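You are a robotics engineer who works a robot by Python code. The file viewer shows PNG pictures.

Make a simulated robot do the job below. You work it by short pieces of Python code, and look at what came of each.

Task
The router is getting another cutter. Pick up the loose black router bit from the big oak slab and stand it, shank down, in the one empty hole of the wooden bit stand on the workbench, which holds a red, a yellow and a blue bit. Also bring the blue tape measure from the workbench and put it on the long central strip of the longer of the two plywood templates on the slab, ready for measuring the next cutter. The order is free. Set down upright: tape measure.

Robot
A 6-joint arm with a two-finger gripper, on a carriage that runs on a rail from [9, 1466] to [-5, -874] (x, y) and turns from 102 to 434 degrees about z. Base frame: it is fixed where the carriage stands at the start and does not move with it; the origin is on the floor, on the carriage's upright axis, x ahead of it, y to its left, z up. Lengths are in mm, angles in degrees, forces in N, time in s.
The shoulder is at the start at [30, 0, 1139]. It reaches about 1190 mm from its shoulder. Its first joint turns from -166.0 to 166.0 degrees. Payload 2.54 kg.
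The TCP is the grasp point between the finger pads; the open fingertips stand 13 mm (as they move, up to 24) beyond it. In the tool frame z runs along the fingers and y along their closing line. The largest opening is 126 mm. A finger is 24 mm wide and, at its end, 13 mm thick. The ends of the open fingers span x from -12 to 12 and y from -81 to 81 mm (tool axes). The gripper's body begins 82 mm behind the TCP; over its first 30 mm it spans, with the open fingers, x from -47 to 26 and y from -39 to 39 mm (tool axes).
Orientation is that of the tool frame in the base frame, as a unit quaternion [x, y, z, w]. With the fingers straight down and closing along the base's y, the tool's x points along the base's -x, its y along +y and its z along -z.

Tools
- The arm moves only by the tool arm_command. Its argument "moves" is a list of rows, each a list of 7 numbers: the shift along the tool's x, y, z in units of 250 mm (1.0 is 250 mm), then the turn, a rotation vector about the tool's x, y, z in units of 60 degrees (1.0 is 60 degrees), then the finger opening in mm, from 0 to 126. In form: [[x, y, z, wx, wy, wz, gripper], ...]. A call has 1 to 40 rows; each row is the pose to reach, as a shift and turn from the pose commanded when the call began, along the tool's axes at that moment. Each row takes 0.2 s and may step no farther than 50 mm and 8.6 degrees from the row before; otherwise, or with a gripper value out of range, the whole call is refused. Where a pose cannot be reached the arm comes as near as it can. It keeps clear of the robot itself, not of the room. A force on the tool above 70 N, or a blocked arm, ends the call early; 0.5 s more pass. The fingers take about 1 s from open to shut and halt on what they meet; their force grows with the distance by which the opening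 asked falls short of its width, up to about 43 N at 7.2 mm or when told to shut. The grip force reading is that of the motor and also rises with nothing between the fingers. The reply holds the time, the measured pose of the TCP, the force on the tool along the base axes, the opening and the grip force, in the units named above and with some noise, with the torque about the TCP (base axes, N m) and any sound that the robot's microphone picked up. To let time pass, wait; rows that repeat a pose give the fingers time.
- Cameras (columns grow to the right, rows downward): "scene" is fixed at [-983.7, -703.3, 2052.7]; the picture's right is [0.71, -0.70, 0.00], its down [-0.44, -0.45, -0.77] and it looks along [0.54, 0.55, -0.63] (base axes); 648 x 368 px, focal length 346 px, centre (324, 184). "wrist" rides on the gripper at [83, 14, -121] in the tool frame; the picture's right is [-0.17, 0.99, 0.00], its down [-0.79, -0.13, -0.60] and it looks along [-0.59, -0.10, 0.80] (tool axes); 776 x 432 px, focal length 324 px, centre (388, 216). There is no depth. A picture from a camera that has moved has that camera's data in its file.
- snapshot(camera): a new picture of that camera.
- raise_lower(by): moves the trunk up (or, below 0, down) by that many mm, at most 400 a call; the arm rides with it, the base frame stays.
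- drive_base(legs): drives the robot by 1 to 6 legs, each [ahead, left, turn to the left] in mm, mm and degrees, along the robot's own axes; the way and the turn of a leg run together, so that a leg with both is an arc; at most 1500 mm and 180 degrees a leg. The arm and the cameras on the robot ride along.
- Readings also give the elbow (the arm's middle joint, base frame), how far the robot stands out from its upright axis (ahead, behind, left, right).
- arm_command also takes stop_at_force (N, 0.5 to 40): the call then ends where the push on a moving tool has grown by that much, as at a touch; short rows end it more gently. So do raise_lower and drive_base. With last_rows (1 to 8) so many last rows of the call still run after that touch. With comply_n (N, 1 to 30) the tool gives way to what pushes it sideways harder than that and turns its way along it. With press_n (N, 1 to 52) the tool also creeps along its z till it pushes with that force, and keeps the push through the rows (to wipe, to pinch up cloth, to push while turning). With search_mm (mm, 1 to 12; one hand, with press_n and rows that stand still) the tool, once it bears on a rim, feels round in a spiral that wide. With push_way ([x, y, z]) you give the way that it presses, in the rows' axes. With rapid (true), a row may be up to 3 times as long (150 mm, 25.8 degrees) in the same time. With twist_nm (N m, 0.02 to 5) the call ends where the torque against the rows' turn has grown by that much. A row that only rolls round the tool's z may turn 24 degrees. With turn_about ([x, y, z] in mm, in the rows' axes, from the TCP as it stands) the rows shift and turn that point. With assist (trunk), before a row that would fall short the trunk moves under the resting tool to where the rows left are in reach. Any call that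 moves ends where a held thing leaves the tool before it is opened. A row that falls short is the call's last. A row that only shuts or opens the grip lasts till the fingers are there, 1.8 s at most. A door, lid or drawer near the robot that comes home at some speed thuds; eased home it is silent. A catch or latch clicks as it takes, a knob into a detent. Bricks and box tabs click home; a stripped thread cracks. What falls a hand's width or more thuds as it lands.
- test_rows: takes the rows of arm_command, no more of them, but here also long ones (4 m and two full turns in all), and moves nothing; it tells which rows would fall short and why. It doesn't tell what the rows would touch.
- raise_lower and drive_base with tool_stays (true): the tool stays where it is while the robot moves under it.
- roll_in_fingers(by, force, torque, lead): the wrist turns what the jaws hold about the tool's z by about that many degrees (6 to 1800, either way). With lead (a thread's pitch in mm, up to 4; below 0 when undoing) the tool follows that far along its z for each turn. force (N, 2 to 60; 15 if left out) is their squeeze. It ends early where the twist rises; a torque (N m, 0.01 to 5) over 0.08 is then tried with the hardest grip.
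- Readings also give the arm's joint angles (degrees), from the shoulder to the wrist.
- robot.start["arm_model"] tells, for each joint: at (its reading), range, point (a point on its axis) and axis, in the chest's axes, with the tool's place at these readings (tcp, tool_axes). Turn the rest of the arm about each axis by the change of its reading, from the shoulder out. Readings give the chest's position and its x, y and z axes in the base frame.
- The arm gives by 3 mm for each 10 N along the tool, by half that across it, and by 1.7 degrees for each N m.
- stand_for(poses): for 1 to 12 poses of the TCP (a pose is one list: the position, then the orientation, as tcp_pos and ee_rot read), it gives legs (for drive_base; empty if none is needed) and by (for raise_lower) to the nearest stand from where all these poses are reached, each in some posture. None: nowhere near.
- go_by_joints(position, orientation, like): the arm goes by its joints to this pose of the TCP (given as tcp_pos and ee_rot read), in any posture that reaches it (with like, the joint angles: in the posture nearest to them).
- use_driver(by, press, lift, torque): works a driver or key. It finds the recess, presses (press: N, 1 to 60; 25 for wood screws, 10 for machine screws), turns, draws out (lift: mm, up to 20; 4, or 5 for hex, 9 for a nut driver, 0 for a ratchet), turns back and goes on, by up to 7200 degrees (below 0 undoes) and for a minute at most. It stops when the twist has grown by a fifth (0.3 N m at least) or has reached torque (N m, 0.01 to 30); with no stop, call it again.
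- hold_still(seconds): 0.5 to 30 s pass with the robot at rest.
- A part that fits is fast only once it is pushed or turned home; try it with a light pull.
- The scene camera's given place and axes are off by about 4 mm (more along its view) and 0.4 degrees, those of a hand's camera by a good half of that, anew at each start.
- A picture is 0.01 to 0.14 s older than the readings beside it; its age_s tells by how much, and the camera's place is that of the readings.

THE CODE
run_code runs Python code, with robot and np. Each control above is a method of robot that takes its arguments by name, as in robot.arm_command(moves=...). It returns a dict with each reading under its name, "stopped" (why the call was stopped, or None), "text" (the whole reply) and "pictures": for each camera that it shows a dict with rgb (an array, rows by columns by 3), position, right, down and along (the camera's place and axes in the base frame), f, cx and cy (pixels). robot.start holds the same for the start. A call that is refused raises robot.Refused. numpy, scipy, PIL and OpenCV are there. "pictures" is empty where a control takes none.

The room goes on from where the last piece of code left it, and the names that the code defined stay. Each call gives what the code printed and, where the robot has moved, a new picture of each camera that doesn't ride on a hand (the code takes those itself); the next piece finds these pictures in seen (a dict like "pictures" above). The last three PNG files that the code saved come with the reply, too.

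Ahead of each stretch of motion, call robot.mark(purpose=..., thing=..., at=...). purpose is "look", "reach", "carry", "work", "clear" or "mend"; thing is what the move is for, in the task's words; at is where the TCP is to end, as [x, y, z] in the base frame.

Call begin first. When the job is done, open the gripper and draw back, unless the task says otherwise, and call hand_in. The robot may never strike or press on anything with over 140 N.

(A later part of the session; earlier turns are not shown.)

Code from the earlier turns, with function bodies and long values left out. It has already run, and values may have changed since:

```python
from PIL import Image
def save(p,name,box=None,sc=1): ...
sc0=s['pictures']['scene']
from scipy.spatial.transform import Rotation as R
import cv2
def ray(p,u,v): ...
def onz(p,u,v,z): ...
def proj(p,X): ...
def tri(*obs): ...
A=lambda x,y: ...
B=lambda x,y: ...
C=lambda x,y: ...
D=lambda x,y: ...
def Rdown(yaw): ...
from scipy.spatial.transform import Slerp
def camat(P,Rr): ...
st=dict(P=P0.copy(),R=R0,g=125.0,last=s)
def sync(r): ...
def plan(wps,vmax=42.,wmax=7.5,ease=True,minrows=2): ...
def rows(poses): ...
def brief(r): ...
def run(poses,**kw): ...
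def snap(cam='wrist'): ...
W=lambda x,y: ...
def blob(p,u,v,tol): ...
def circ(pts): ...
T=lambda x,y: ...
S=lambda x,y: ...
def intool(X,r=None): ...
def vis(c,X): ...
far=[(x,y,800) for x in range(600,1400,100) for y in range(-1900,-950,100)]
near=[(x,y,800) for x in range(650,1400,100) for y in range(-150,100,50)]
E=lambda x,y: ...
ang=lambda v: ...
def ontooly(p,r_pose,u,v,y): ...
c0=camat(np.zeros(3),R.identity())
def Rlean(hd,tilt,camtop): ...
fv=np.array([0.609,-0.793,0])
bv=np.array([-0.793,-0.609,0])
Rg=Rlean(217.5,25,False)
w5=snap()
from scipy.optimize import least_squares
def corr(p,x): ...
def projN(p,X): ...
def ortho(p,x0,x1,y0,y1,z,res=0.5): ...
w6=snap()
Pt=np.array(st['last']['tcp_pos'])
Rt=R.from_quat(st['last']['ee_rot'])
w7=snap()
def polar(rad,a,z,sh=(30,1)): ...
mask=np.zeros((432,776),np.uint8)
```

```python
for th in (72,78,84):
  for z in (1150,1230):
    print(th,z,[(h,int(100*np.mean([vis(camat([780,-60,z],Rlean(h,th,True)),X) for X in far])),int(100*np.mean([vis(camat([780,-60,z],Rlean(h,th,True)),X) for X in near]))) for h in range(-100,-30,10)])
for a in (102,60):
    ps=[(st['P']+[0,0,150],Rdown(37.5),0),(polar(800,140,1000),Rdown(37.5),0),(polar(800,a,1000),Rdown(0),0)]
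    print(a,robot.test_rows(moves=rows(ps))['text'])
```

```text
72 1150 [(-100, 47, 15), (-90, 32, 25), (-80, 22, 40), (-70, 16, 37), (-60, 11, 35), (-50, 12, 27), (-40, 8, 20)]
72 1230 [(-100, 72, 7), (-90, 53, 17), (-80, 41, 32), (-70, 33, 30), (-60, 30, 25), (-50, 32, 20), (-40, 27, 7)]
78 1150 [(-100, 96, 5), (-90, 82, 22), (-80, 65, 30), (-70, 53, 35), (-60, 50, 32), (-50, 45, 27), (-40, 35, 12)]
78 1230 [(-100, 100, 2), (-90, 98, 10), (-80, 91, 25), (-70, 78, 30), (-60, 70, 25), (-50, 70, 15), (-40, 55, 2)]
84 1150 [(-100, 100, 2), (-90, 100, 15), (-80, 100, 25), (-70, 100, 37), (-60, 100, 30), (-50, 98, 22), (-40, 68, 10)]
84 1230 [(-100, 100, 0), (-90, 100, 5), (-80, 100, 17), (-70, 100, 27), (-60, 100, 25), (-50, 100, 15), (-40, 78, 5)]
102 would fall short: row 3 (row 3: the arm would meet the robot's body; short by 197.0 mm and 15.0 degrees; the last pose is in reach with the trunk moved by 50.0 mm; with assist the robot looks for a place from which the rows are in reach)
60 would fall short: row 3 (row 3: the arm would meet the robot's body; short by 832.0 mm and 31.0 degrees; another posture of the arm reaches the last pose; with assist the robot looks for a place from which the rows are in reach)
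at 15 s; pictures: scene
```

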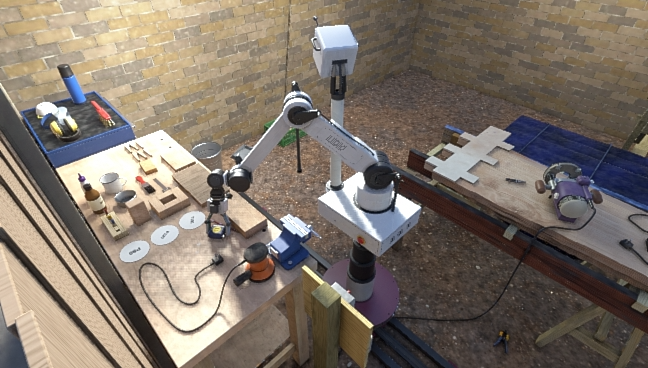

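```python
robot.mark(purpose='carry',thing='blue tape measure',at=[780,-60,850])
r=run(plan([(st['P']+[-3,0,45],Rg,0)],vmax=15))
w8=snap()
a=np.asarray(w7['rgb'])[100:300,230:560];b=np.asarray(w8['rgb'])[100:300,230:560]
Image.fromarray(np.hstack([a,b]).astype(np.uint8)).resize((1650,500),Image.LANCZOS).save('a.png')
```

```text
{'stopped': None, 'time_s': 16.1, 'tcp_pos': [-578.1, 396.6, 952.5], 'ee_rot': [0.927, 0.31, -0.201, 0.069], 'force': [0.1, 0.1, -2.2], 'moment': [-0.04, -0.02, 0.04], 'opening': 75.9, 'gripper_force': 40.8, 'joint angles': [-139.3, 43.8, 0.0, 135.5, 24.1, 85.0, -78.8], 'robot x, y, heading': [0.4, 1.3, 0.2]}
at 16 s; pictures: scene, a.png
```

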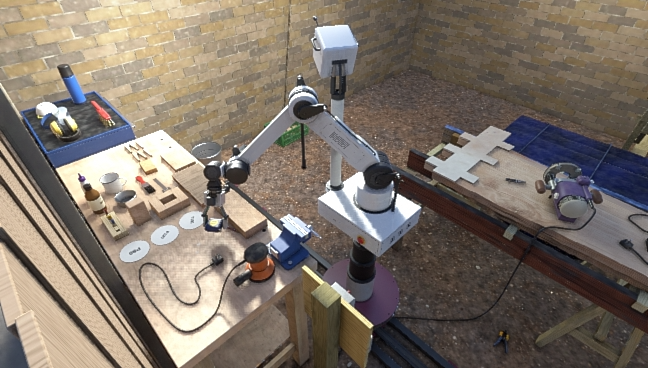

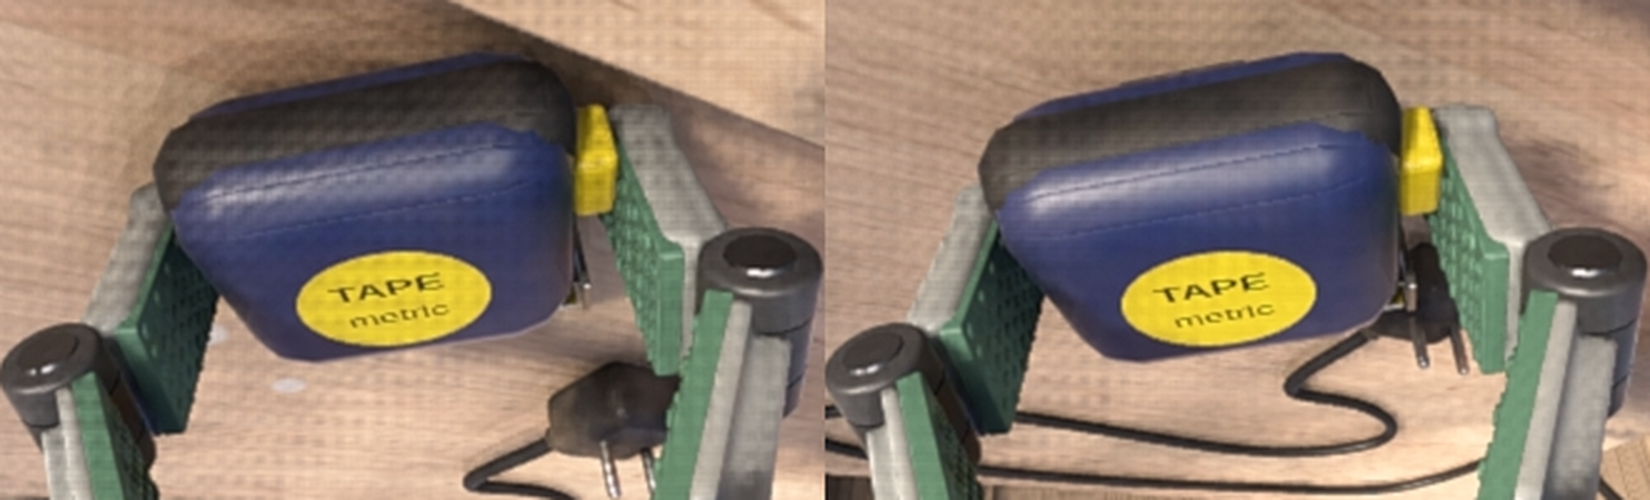

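```python
TURN=-145.
Pc=R.from_euler('z',-TURN,degrees=True).apply([780,-60,1170]); Rc=Rlean(-75-TURN,80,True)
Rmid=Slerp([0,1],R.concatenate([Rg,Rc]))(0.15)
pl=plan([([-588,408,1030],Rmid,0),(Pc,Rc,0)],vmax=32,wmax=7)
t=robot.test_rows(moves=rows(pl))['text']; print(len(pl),Pc,t)
if t.startswith('every'):
    r=run(pl)
    w9=snap(); save(w9,'a.png',None,1.5)
    if not r['stopped']:
        r=robot.drive_base(legs=[[0,0,TURN]]); sync(r); print(r['text'])
        w10=snap(); save(w10,'b.png',None,2)
```

```text
16 [-604.5  496.5 1170. ] every row is in reach
{'stopped': None, 'time_s': 20.0, 'tcp_pos': [-601.6, 496.4, 1169.9], 'ee_rot': [0.63, 0.436, 0.529, -0.365], 'force': [0.2, 0.2, -3.1], 'moment': [-0.04, 0.01, 0.04], 'opening': 75.5, 'gripper_force': 40.3, 'joint angles': [-158.7, 46.9, 0.0, 124.6, -80.1, 89.4, -90.2], 'robot x, y, heading': [0.4, 1.3, 0.2]}
time_s: 26.3
tcp_pos: [775.6, -80.4, 1169.4]
ee_rot: [0.598, -0.477, 0.503, 0.402]
force: [-0.3, -0.8, -2.0]
moment: [0.02, 0.01, 0.02]
opening: 75.5
gripper_force: 39.9
joint angles: [-158.7, 46.9, 0.0, 124.6, -80.1, 89.4, -90.2]
elbow: [293.8, 55.2, 1445.5]
trunk travel left (down, up): [-359.0, 131.0]
robot x, y, heading: [-2.1, -0.7, -146.5]
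stands out: [725.0, 1055.0, 989.0, 1480.0]
chest position: [-0.5, 0.5, 1139.4]
chest axes: [[-0.833, -0.5533, 0.0], [0.5533, -0.833, -0.0002], [0.0001, -0.0001, 1.0]]
at 26 s; pictures: scene, a.png, b.png
```

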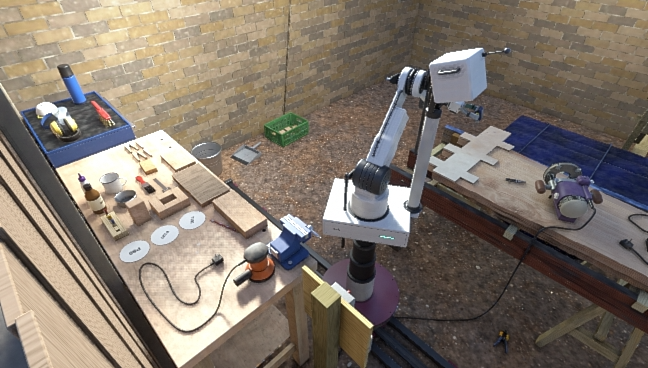

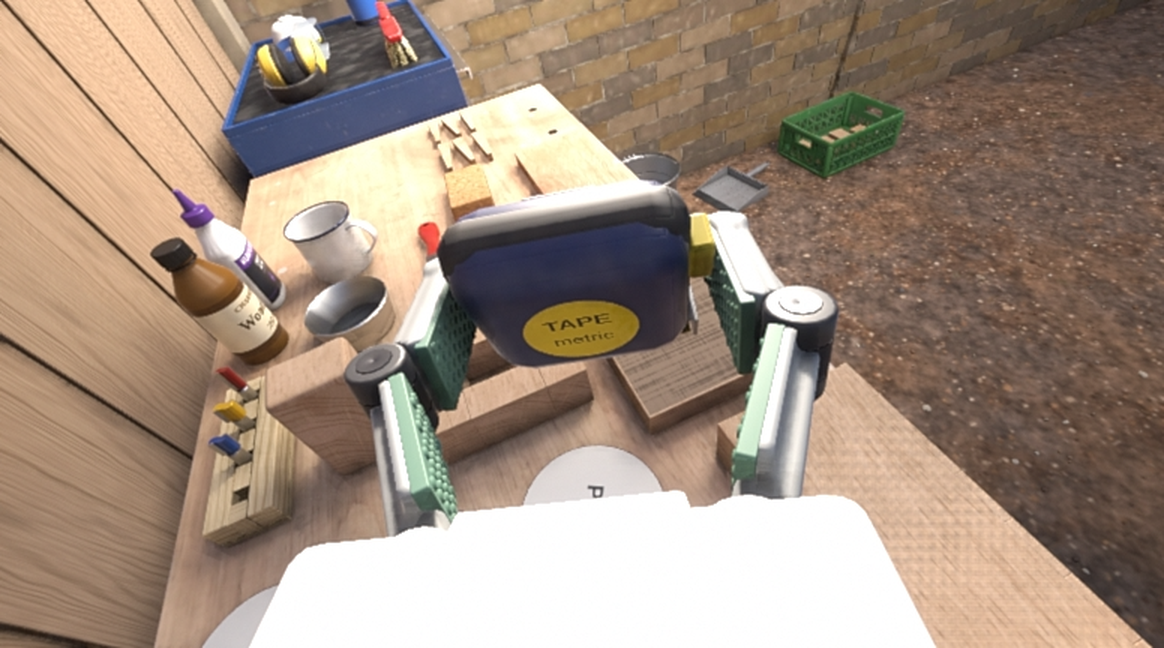

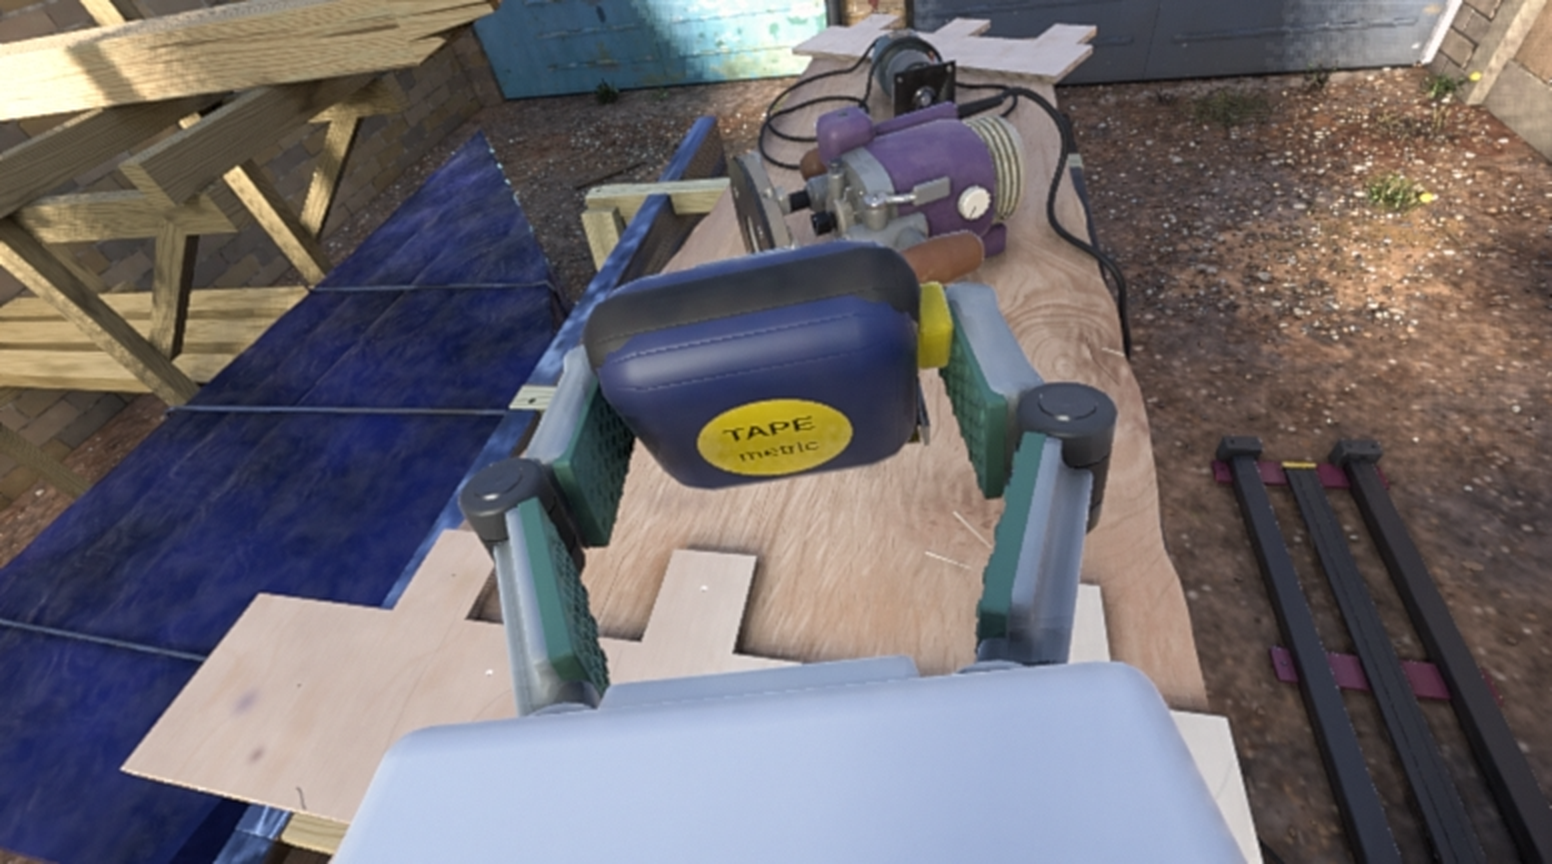

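```python
sc2=seen['scene']
prs=[('far corner -y',B(668,201),W(259,595)),('far corner +y',B(545,157),W(122,769)),('mid tab a',B(588,360),W(676,549)),('mid tab b',B(561,390),W(757,555)),('mid tab root',B(483,360),W(736,652)),('near end -y',B(333,486),W(1227,718)),('near tab',B(440,500),W(1100,586))]
for n,a,b in prs: print(n,tri((sc0,*a),(w10,*b)))
save(w10,'a.png',(380,0,570,70),8)
```

```text
far corner -y (array([1306.2, -156.3,  848.6]), [3.6, 3.6])
far corner +y (array([1304.2,  -16.3,  848.8]), [2.8, 2.8])
mid tab a (array([ 938.8, -229.8,  855.3]), [1.2, 1.2])
mid tab b (array([ 873.6, -232.2,  853. ]), [1.7, 1.7])
mid tab root (array([ 871.6, -154.6,  851.1]), [0.8, 0.8])
near end -y (array([ 576.9, -151.1,  854.8]), [2.4, 2.4])
near tab (array([ 632.2, -230.1,  852.1]), [1.0, 1.0])
at 26 s; pictures: a.png
```

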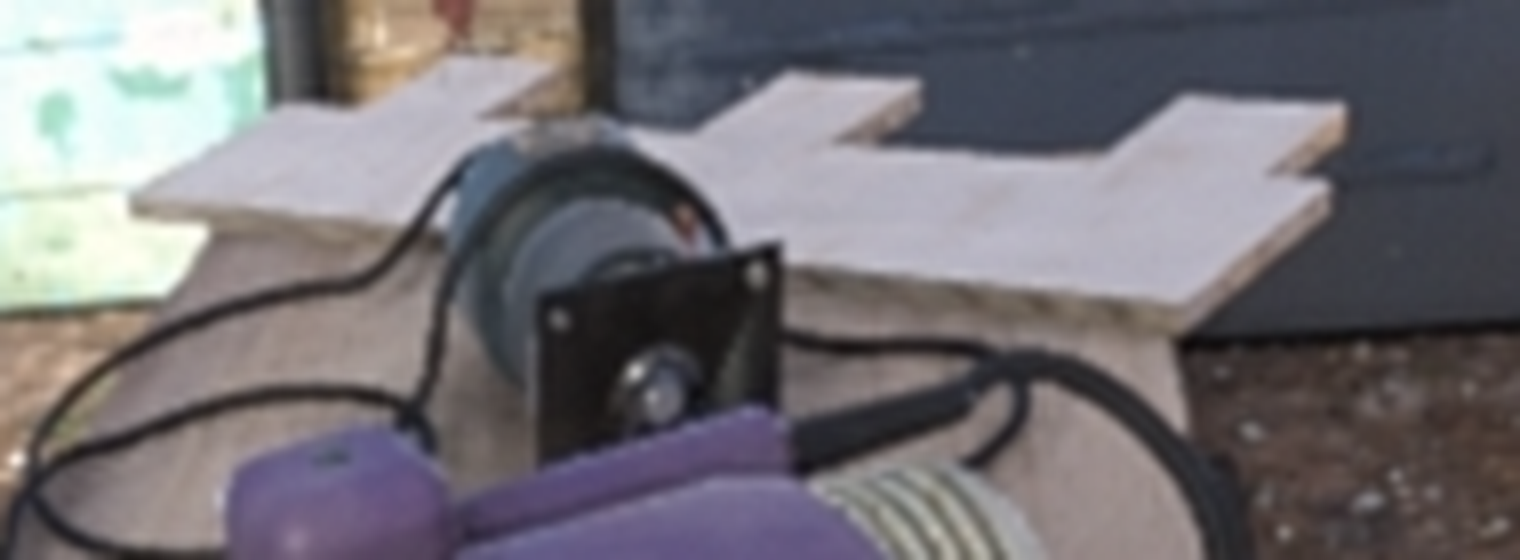

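```python
F=lambda x,y:(380+x/8,y/8)
for z in (840,852,870):
    q=[onz(w10,*F(*p),z) for p in [(132,197),(1180,305),(1332,182),(280,105)]]
    print(z,q,np.linalg.norm(q[0]-q[1]),np.linalg.norm(q[2]-q[3]))
print([onz(sc0,*B(*p),852) for p in [(200,420),(333,486),(668,201),(545,157),(152,365),(190,338),(265,288),(300,258)]])
print('bit',[onz(sc0,*B(*p),845) for p in [(637,477),(755,492)]])
Image.fromarray(ortho(sc2,500,1400,-700,150,845,1)).save('a.png')
save(sc2,'b.png',(497,170,535,192),30)
```

```text
840 [array([ 1060.6, -1434.6,   840. ]), array([  581.6, -1156.9,   840. ]), array([  512.1, -1275.2,   840. ]), array([ 1000.4, -1556.4,   840. ])] 553.6295527219983 563.4409052328454
852 [array([ 1051.6, -1394.1,   852. ]), array([  586. , -1124.2,   852. ]), array([  518.4, -1239.2,   852. ]), array([  993.1, -1512.5,   852. ])] 538.2295651636672 547.7680010539069
870 [array([ 1038.2, -1333.4,   870. ]), array([  592.5, -1075. ,   870. ]), array([  527.8, -1185.1,   870. ]), array([  982.2, -1446.7,   870. ])] 515.129583826171 524.2586447854987
[array([583.5, -11. , 852. ]), array([ 582.3, -151.7,  852. ]), array([1306.9, -157.7,  852. ]), array([1303.4,  -18.2,  852. ]), array([629. ,  71.5, 852. ]), array([696.8,  70.5, 852. ]), array([832.5,  65. , 852. ]), array([910.7,  69.1, 852. ])]
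bit [array([ 805.4, -340.8,  845. ]), array([ 861. , -426.8,  845. ])]
at 26 s; pictures: a.png, b.png
```

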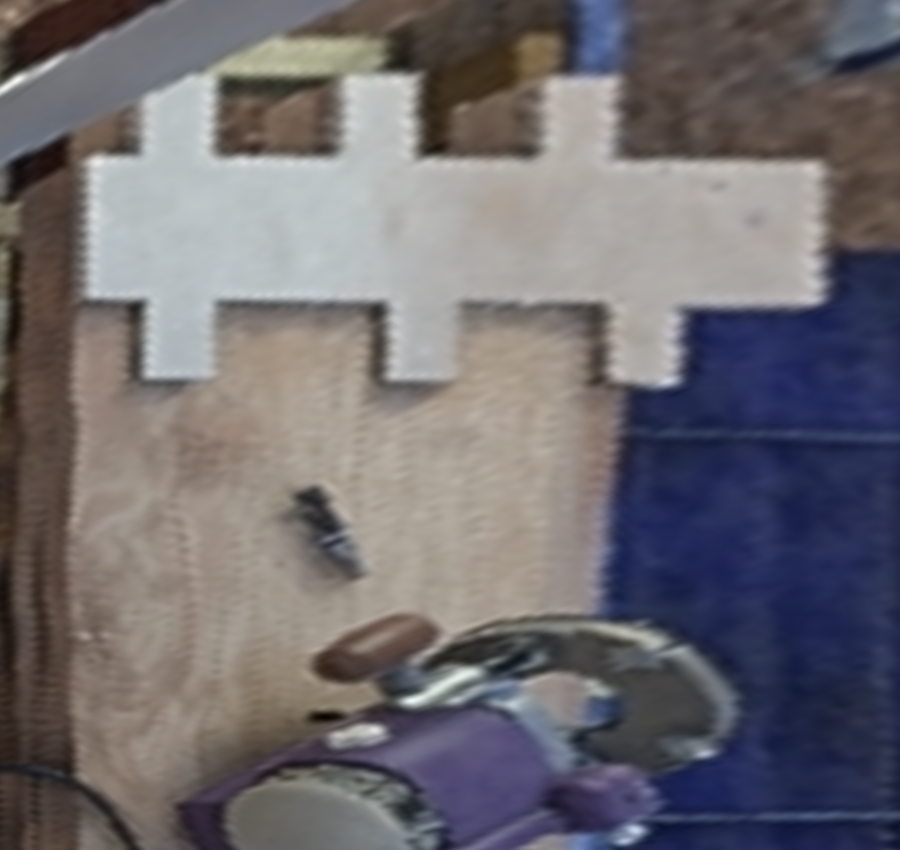

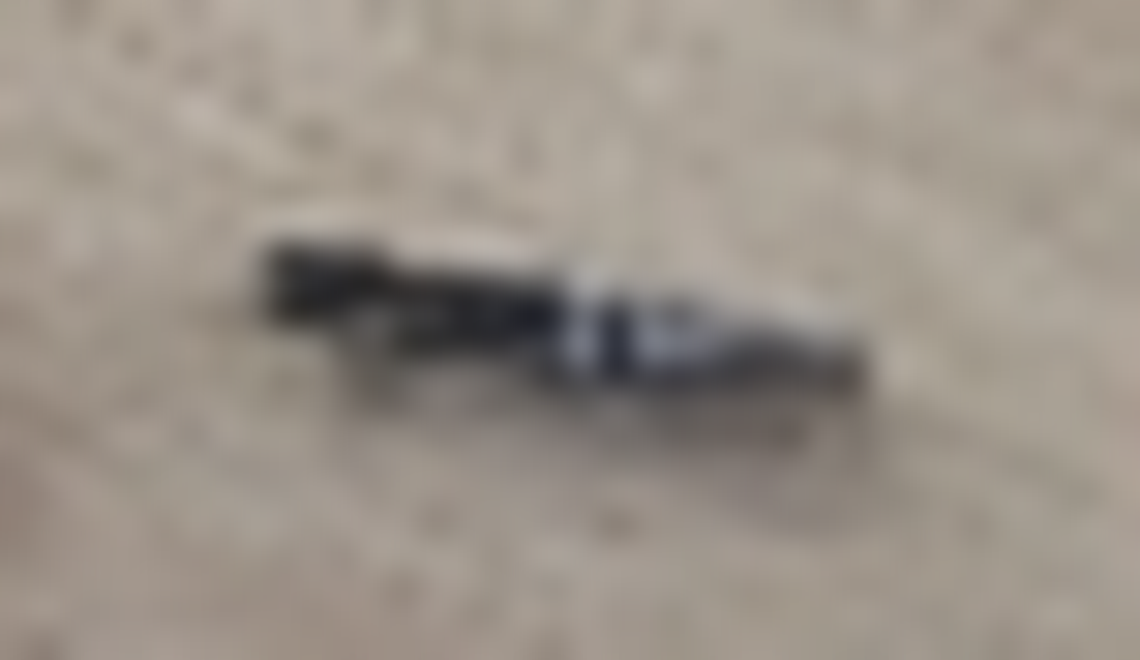

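```python
def yellow_contour(p,u,v):
    im=np.asarray(p['rgb']).astype(np.float32); S_=4
    big=cv2.resize(im,None,fx=S_,fy=S_,interpolation=cv2.INTER_CUBIC)
    y=(big[...,0]+big[...,1])/2-big[...,2]
    hi=np.percentile(y[int(v*S_)-20:int(v*S_)+20,int(u*S_)-40:int(u*S_)+40],85)
    m=(y>(hi-45)/2).astype(np.uint8)
    cs,_=cv2.findContours(m,cv2.RETR_LIST,cv2.CHAIN_APPROX_NONE)
    cs=[c for c in cs if cv2.pointPolygonTest(c,(u*S_,v*S_),False)>=0 and 2000<cv2.contourArea(c)<80000]
    return (max(cs,key=cv2.contourArea)[:,0,:]+0.5)/S_
def circle_pose(c,cont,X0,n0):
    dirs=np.array([ray(c,u,v)[1] for u,v in cont]); o=c['position']
    def res(x):
        n=R.from_rotvec([x[0],x[1],0]).apply(n0); t=((X0-o)@n)/(dirs@n); Q=o+dirs*t[:,None]
        e1=np.cross(n,[0,1,0]);e1/=np.linalg.norm(e1);e2=np.cross(n,e1)
        return np.hypot((Q-X0)@e1-x[2],(Q-X0)@e2-x[3])/x[4]-1
    x=least_squares(res,[0,0,0,0,17]).x; n=R.from_rotvec([x[0],x[1],0]).apply(n0)
    return np.degrees(np.arctan2(n[0],n[2])),np.degrees(np.arcsin(n[1])),x[2:],np.std(res(x))*17
for nm,p in (('w7',w7),('w8',w8),('w10',w10)):
    print(nm,circle_pose(c0,yellow_contour(p,387,219),np.array([-5.6,-3,-1.9]),np.array([.423,0,.906])))
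print('w6',circle_pose(c0,yellow_contour(w6,385,219),np.array([-5.6,-3.9,-1.9]),np.array([.423,0,.906])))
print('w5',circle_pose(c0,yellow_contour(w5,387,130),np.array([-5.6,-3.9,95]),np.array([.423,0,.906])))
```

```text
w7 (np.float64(24.33187471177841), np.float64(-0.24217518246560069), array([ 0. , -0.7, 17.9]), np.float64(0.08228954145282197))
w8 (np.float64(24.384522710248387), np.float64(-0.23586391864130493), array([ 0. , -0.7, 17.9]), np.float64(0.078184171766641))
w10 (np.float64(24.047799550516892), np.float64(-1.0795210205404018), array([-0.8, -0.8, 17.7]), np.float64(0.09458105038325788))
w6 (np.float64(24.48754654929262), np.float64(-0.21923253990145908), array([ 0.1, -0.5, 18. ]), np.float64(0.08642534351928206))
w5 (np.float64(24.862011424371573), np.float64(-0.0940022672725786), array([-5.1, -1.8, 17.9]), np.float64(0.0703833612456317))
at 26 s; pictures: none, as the robot has not moved
```

```python
Rp=Rlean(-76.5,65.8,True)
robot.mark(purpose='carry',thing='blue tape measure',at=[790,-73,888])
pl=plan([([790,-73,915],Rp,0)],vmax=36)
t=robot.test_rows(moves=rows(pl+[([790,-73,875],Rp,0)]))['text']; print(t)
if t.startswith('every'):
    r=run(pl); w11=snap(); save(w11,'a.png',None,2); save(snap('scene'),'b.png',(400,90,540,200),8)
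```

```text
every row is in reach
{'stopped': None, 'time_s': 28.5, 'tcp_pos': [789.7, -70.2, 914.9], 'ee_rot': [0.661, -0.519, 0.426, 0.336], 'force': [-0.3, 0.3, -1.9], 'moment': [0.04, -0.03, 0.02], 'opening': 75.5, 'gripper_force': 39.9, 'joint angles': [-157.8, 65.7, 0.0, 138.8, -65.8, 88.0, -91.0], 'robot x, y, heading': [-2.1, -0.7, -146.5]}
at 29 s; pictures: scene, a.png, b.png
```

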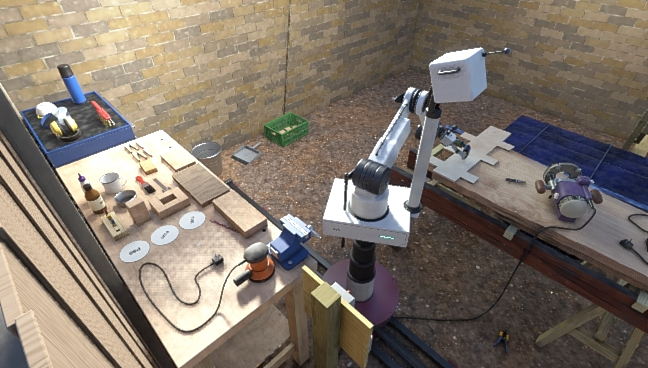

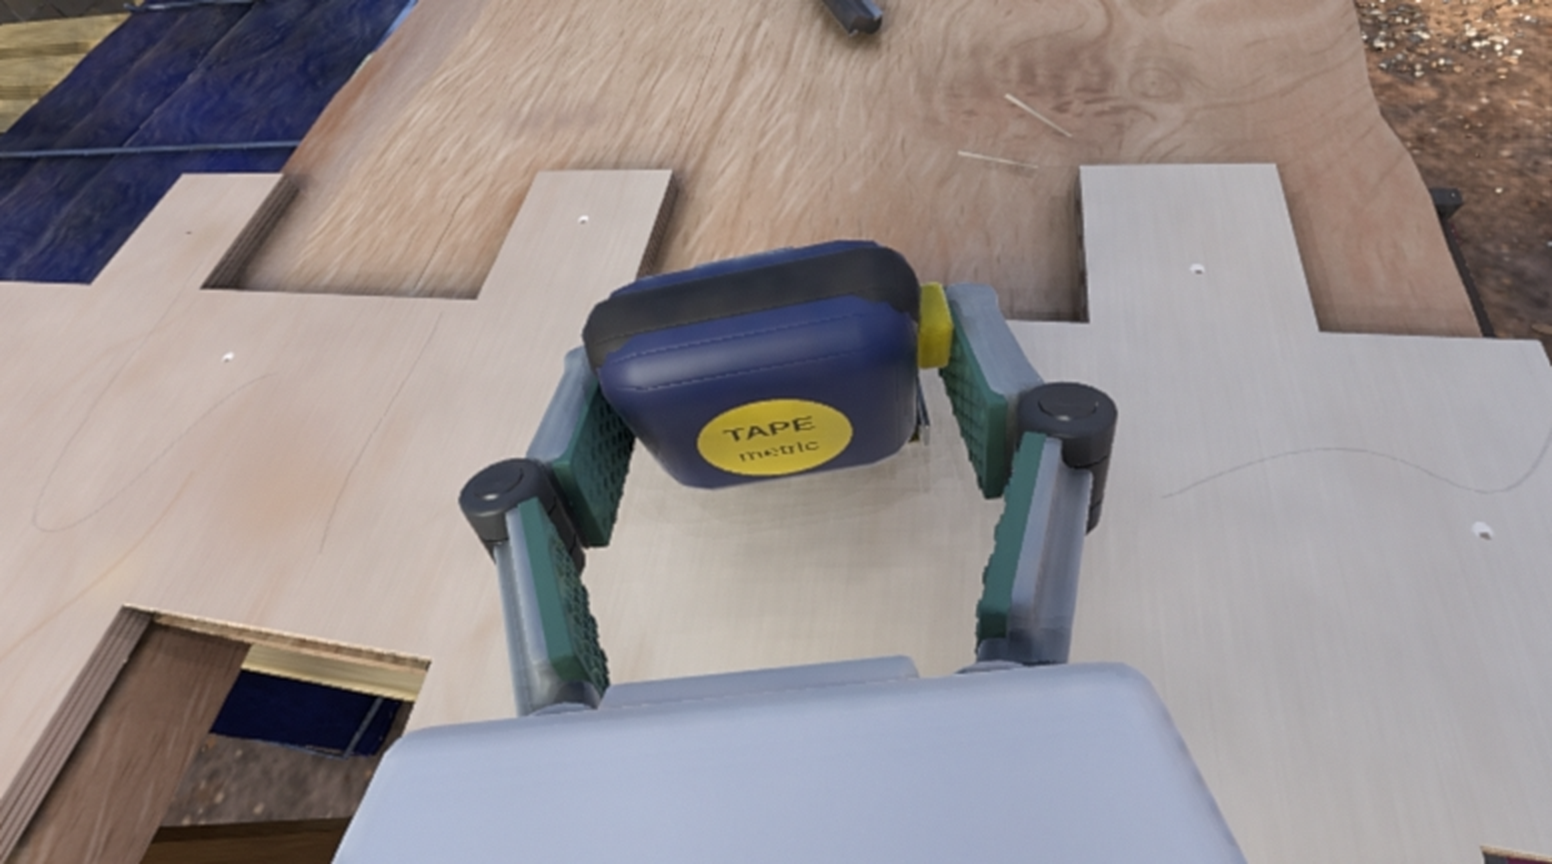

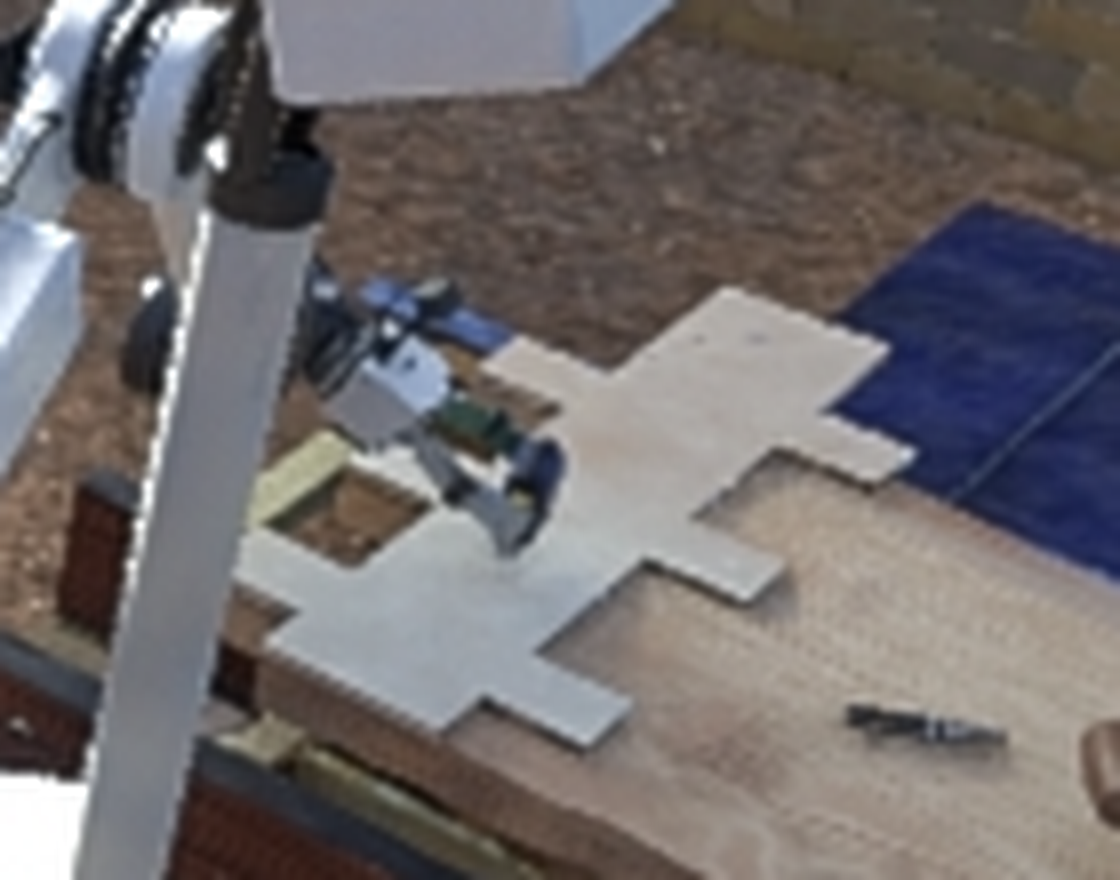

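```python
for n,a,b in [('tab a',W(676,549),W(537,171)),('tab b',W(757,555),W(671,169)),('hole',W(704,588),W(584,219)),('hole2',W(489,673),W(228,357)),('end',W(1227,718),W(1538,341)),('straw',W(955,513),W(1007,96)),('straw2',W(927,552),W(959,153))]:
    print(n,tri((w10,*a),(w11,*b)))
print([onz(w11,*W(*q),850) for q in [(478,298),(430,660),(1088,321)]], 'tape centre',np.array(st['last']['tcp_pos'])+st['R'].apply([1.2,-3,12.6]))
```

```text
tab a (array([ 943.1, -232. ,  847.5]), [2.1, 2.1])
tab b (array([ 876.4, -234.6,  845.2]), [1.7, 1.7])
hole (array([ 910.5, -202.1,  845.4]), [1.0, 1.0])
hole2 (array([1052.2, -116.8,  846.9]), [1.0, 1.0])
end (array([ 572.2, -153.4,  844.4]), [0.5, 0.5])
straw (array([ 727.1, -295.6,  833.4]), [1.0, 1.0])
straw2 (array([ 747.4, -258.4,  831.9]), [1.1, 1.1])
[array([ 941.4, -150.8,  850. ]), array([898.3, -10.2, 850. ]), array([ 703.4, -150.6,  850. ])] tape centre [795.4 -81.2 910.8]
at 29 s; pictures: none, as the robot has not moved
```

```python
robot.mark(purpose='carry',thing='blue tape measure',at=[790,-74,883])
ps=[(np.array([790,-74,z]),Rp,0) for z in (909,903,898,893,889,886,883.5,881.5,879.5,877.5,875.5)]
r=run(ps,stop_at_force=3)
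w12=snap(); save(w12,'a.png',None,2)
print(circle_pose(c0,yellow_contour(w12,387,219),np.array([-5.6,-3,-1.9]),np.array([.423,0,.906])), np.degrees(np.arccos(-R.from_quat(r['ee_rot']).apply([0,0,1])[2])))
```

```text
time_s: 30.5
tcp_pos: [789.1, -72.6, 889.8]
ee_rot: [0.661, -0.519, 0.426, 0.336]
force: [-0.6, 0.2, -1.7]
moment: [0.06, 0.01, 0.0]
opening: 75.5
gripper_force: 40.0
joint angles: [-157.7, 68.2, 0.0, 140.2, -65.8, 87.9, -91.0]
elbow: [380.5, 65.1, 1304.8]
joints allow a turn about the tool's z of: [260.0, -80.0]
trunk travel left (down, up): [-359.0, 131.0]
robot x, y, heading: [-2.1, -0.7, -146.5]
stands out: [725.0, 1056.0, 988.0, 1479.0]
chest position: [-0.5, 0.6, 1139.3]
chest axes: [[-0.8327, -0.5538, 0.0001], [0.5538, -0.8327, -0.0001], [0.0001, 0.0, 1.0]]
stopped in row 7: the force on the tool changed by as much as was asked; the commanded pose now lies on the row's line, as far along as the tool got
(np.float64(24.15045170668728), np.float64(-1.085068765262897), array([-0.8, -0.8, 17.8]), np.float64(0.07113641129153542)) 65.69205177747624
at 30 s; pictures: scene, a.png
```

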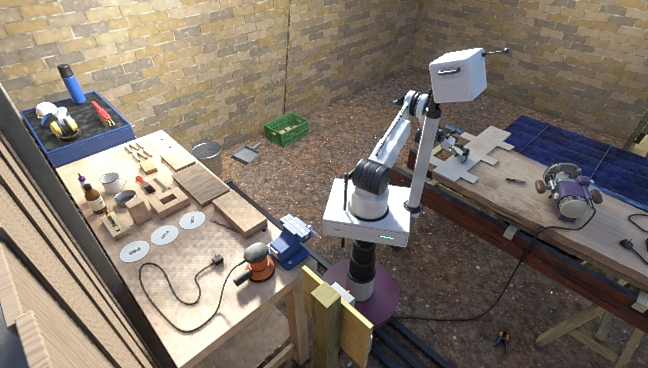

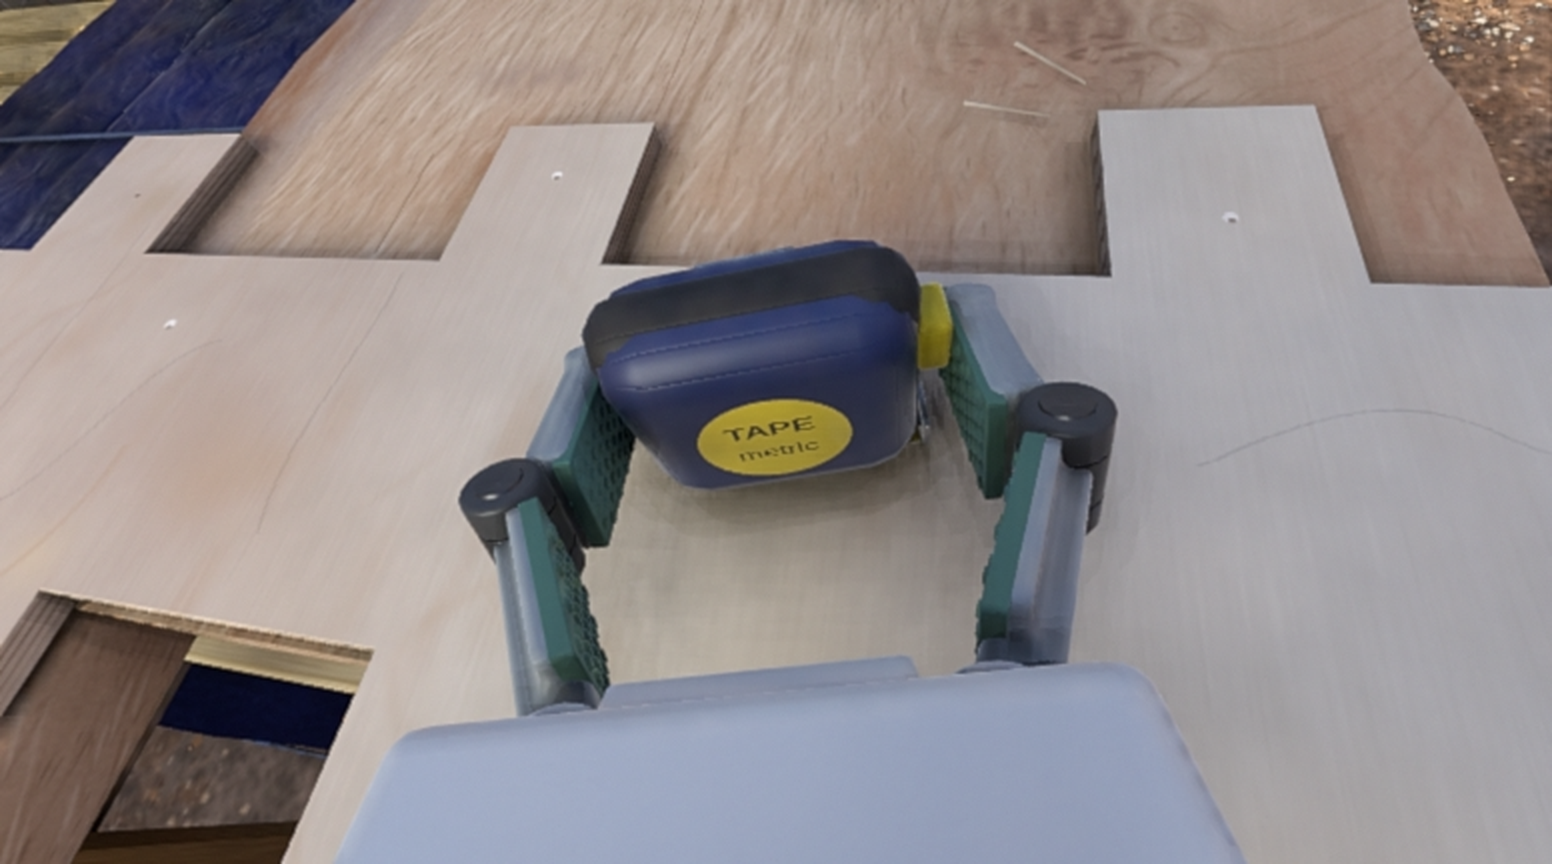

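```python
def spot(p,u,v,rad=5,sign=1):
    g=np.asarray(p['rgb']).astype(float).mean(2); u0,v0=int(u),int(v)
    a=g[v0-rad:v0+rad+1,u0-rad:u0+rad+1]; a=np.clip(sign*(a-np.median(a))-6,0,None)
    yy,xx=np.mgrid[v0-rad:v0+rad+1,u0-rad:u0+rad+1]; return ((a*xx).sum()/a.sum()+.5,(a*yy).sum()/a.sum()+.5)
for a,b in [(W(584,219),W(557,175)),(W(228,357),W(170,324)),(W(1197,268),W(1231,217))]:
    print(tri((w11,*spot(w11,*a)),(w12,*spot(w12,*b))))
print(tri((w10,*spot(w10,*W(704,588),3)),(w12,*spot(w12,*W(557,175)))),tri((w10,*spot(w10,*W(489,673),3)),(w12,*spot(w12,*W(170,324)))))
print(w11['position'],w12['position'])
```

```text
(array([ 896.9, -182. ,  864.3]), [0.3, 0.3])
(array([1029.1, -107.1,  862.2]), [0.0, 0.0])
(array([ 670.9, -169.5,  857.1]), [0.7, 0.7])
(array([ 908.8, -199.5,  850.2]), [1.5, 1.5]) (array([1049.7, -116.4,  850.3]), [1.1, 1.1])
[ 757.9    1.1 1040.4] [ 759.    -1.  1016.6]
at 30 s; pictures: none, as the robot has not moved
```

```python
r=run([(st['P']+[0,0,-1.0],st['R'],0),(st['P']+[0,0,-1.8],st['R'],0)])
```

```text
{'stopped': None, 'time_s': 31.0, 'tcp_pos': [789.1, -73.2, 891.2], 'ee_rot': [0.659, -0.52, 0.428, 0.335], 'force': [0.2, -0.7, 2.3], 'moment': [0.09, -0.15, -0.01], 'opening': 75.5, 'gripper_force': 40.0, 'joint angles': [-157.6, 68.1, 0.0, 140.4, -65.8, 87.7, -90.8], 'robot x, y, heading': [-2.1, -0.7, -146.5]}
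at 31 s; pictures: scene
```

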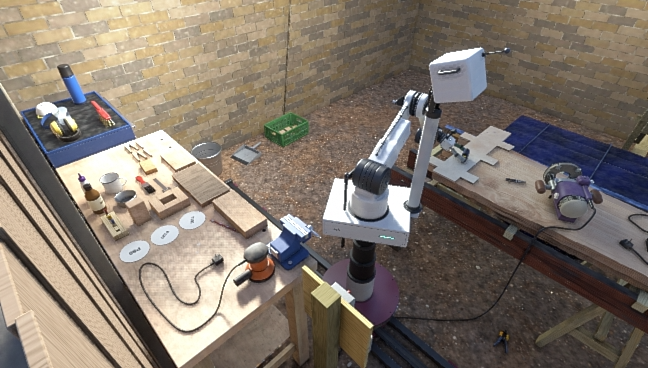

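```python
Rb=Rlean(-57,20,False)
Pb=np.array([826,-374,860.]); Pbpre=Pb-125*Rb.apply([0,0,1])
Pcur=st['P'].copy(); Rcur=st['R']
g_old=st['g']; st['g']=106.
up=plan([(Pcur+[-2,8,70],Rcur,106)],vmax=28)
sl=Slerp([0,1],R.concatenate([Rcur,Rb]))
pl=plan([(Pcur+[-2,8,65],Rcur,106),([792,-190,1010],sl(0.45),70),(Pbpre,Rb,50)],vmax=30,wmax=7.6)
st['g']=g_old
print(len(pl),np.degrees((Rcur.inv()*Rb).magnitude()),robot.test_rows(moves=rows(pl+[(Pb,Rb,50)]))['text'])
for P,Rr,g in pl[::2]: print(P,Rr.apply([0,0,1])*10,P+Rr.apply([83,14,-121]),round(g))
```

```text
25 165.92157664123388 every row is in reach
[788.6 -70.1 902.6] [ 2.1 -8.9 -4.1] [ 757.3    0.7 1028. ] 106
[787.1 -64.6 953.8] [ 2.1 -8.9 -4.1] [ 755.5    6.  1079.3] 106
[787.5 -75.2 974.6] [ 1.1 -8.9 -4.5] [ 748.2   -6.7 1099.2] 98
[ 788.4 -100.5  990.8] [ 0.2 -8.6 -5.1] [ 741.4  -32.7 1112.9] 91
[ 789.6 -133.8 1002.1] [-0.6 -8.2 -5.7] [ 735.6  -64.8 1120.6] 83
[ 791.  -168.  1008.5] [-1.1 -7.6 -6.4] [ 731.   -96.2 1122.4] 76
[ 792.3 -196.4 1010. ] [-1.4 -6.8 -7.2] [ 727.9 -120.5 1118.6] 69
[ 793.8 -222.1 1009.4] [-1.3 -6.  -7.9] [ 726.7 -140.9 1112.5] 66
[ 795.4 -247.6 1007.3] [-1.  -5.1 -8.5] [ 727.9 -160.4 1105.1] 62
[ 797.3 -273.  1003.2] [-0.5 -4.3 -9. ] [ 731.3 -179.5 1096.1] 59
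[ 799.2 -298.2  996.2] [ 0.3 -3.6 -9.3] [ 736.8 -198.6 1085.3] 55
[ 801.4 -323.2  985.7] [ 1.2 -3.1 -9.4] [ 744.3 -218.2 1072. ] 52
[ 802.7 -338.1  977.5] [ 1.9 -2.9 -9.4] [ 749.4 -230.4 1062.8] 50
at 31 s; pictures: scene
```

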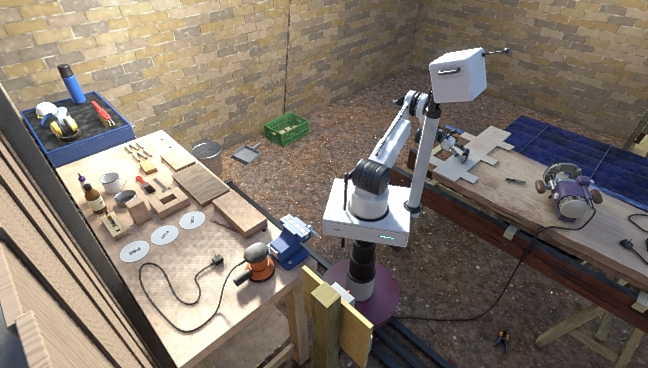

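```python
robot.mark(purpose='clear',thing='blue tape measure',at=[float(x) for x in Pcur+[-2,8,70]])
r=run([(Pcur,Rcur,106.)]+up)
w13=snap(); save(w13,'a.png',None,1.5)
robot.mark(purpose='reach',thing='black router bit',at=[float(x) for x in Pb])
r=run(plan([([792,-190,1005],sl(0.45),70),(Pbpre,Rb,50)],vmax=30,wmax=7.6))
w14=snap(); save(w14,'b.png',None,2)
```

```text
{'stopped': None, 'time_s': 33.8, 'tcp_pos': [787.3, -67.2, 958.9], 'ee_rot': [0.661, -0.519, 0.426, 0.336], 'force': [-0.2, -0.7, -0.4], 'moment': [0.01, 0.02, 0.02], 'opening': 105.0, 'gripper_force': 0.1, 'joint angles': [-158.2, 61.2, 0.0, 136.0, -65.7, 88.4, -90.8], 'robot x, y, heading': [-2.1, -0.7, -146.5]}
{'stopped': None, 'time_s': 38.7, 'tcp_pos': [802.6, -338.7, 980.8], 'ee_rot': [0.471, 0.865, -0.083, 0.152], 'force': [-0.8, 0.7, -0.7], 'moment': [-0.03, 0.02, 0.0], 'opening': 48.8, 'gripper_force': 0.3, 'joint angles': [-128.4, 54.3, 0.0, 118.8, -13.0, 74.7, 41.0], 'robot x, y, heading': [-2.1, -0.7, -146.5]}
at 39 s; pictures: scene, a.png, b.png
```

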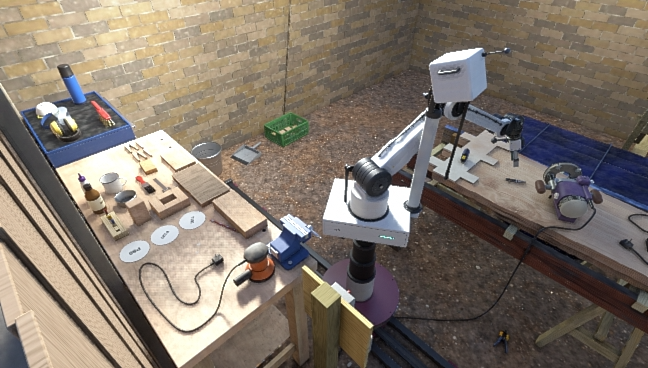

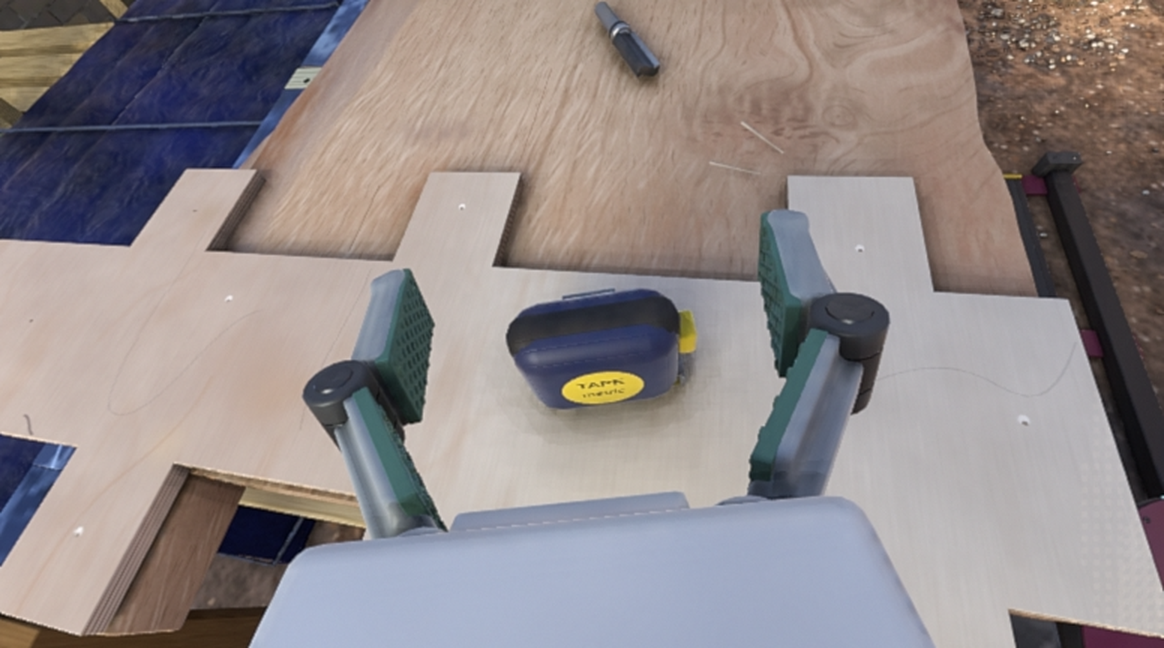

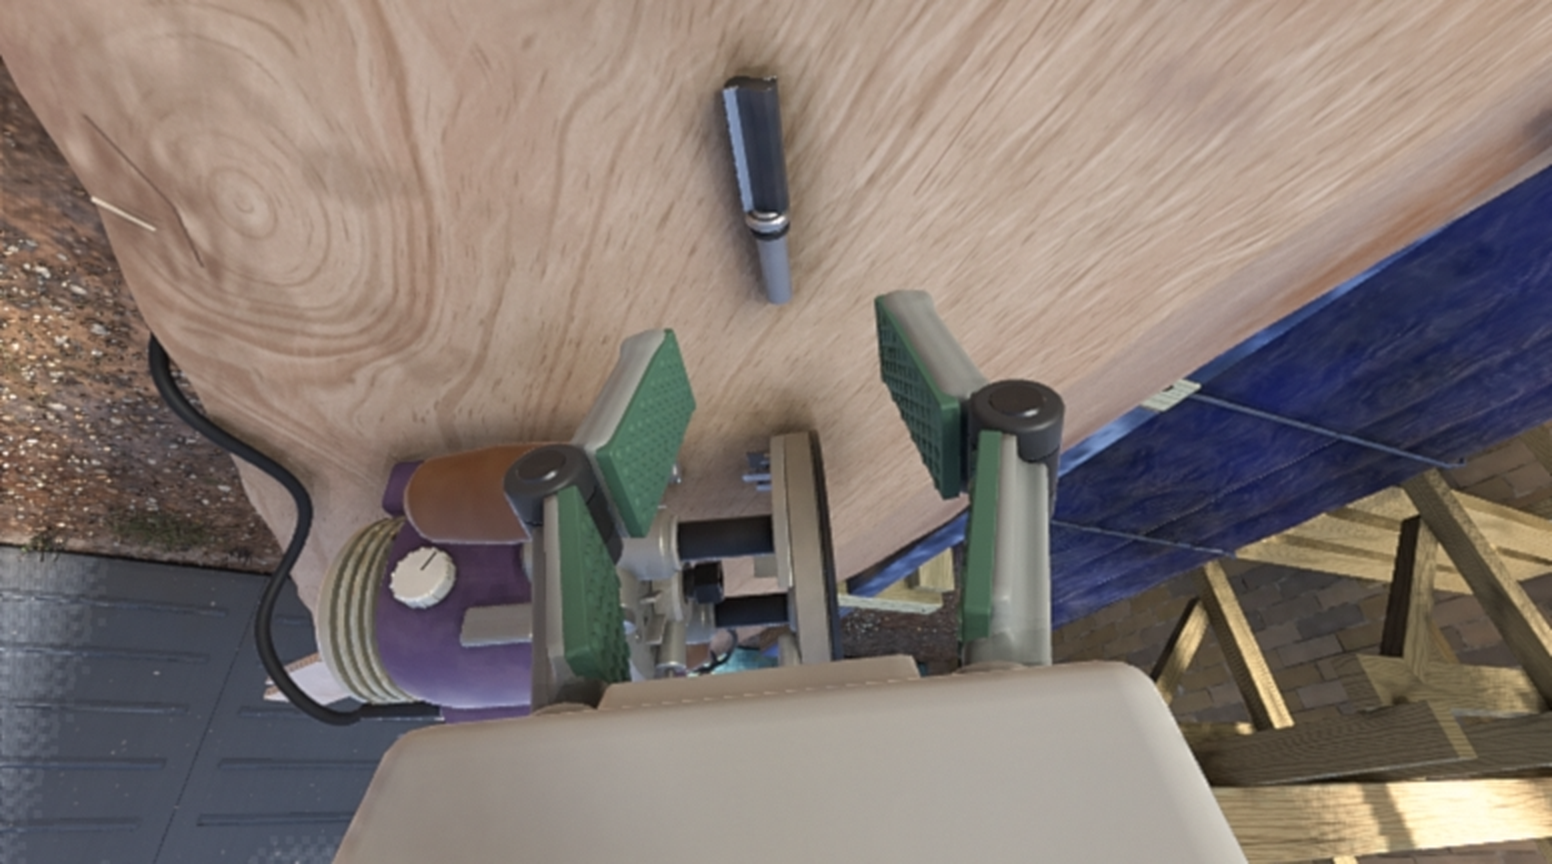

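```python
save(w14,'a.png',(340,25,420,165),8)
save(w13,'b.png',(385,0,455,62),14)
os_=[ortho(p,660,1000,-480,-230,838,0.5) for p in (w13,w14)]
Image.fromarray(np.hstack(os_)).save('c.png')
print(w14['position'],camat(st['last']['tcp_pos'],R.from_quat(st['last']['ee_rot']))['position'])
```

```text
[ 748.9 -231.4 1063.6] [ 747.9 -229.9 1065.6]
at 39 s; pictures: a.png, b.png, c.png
```

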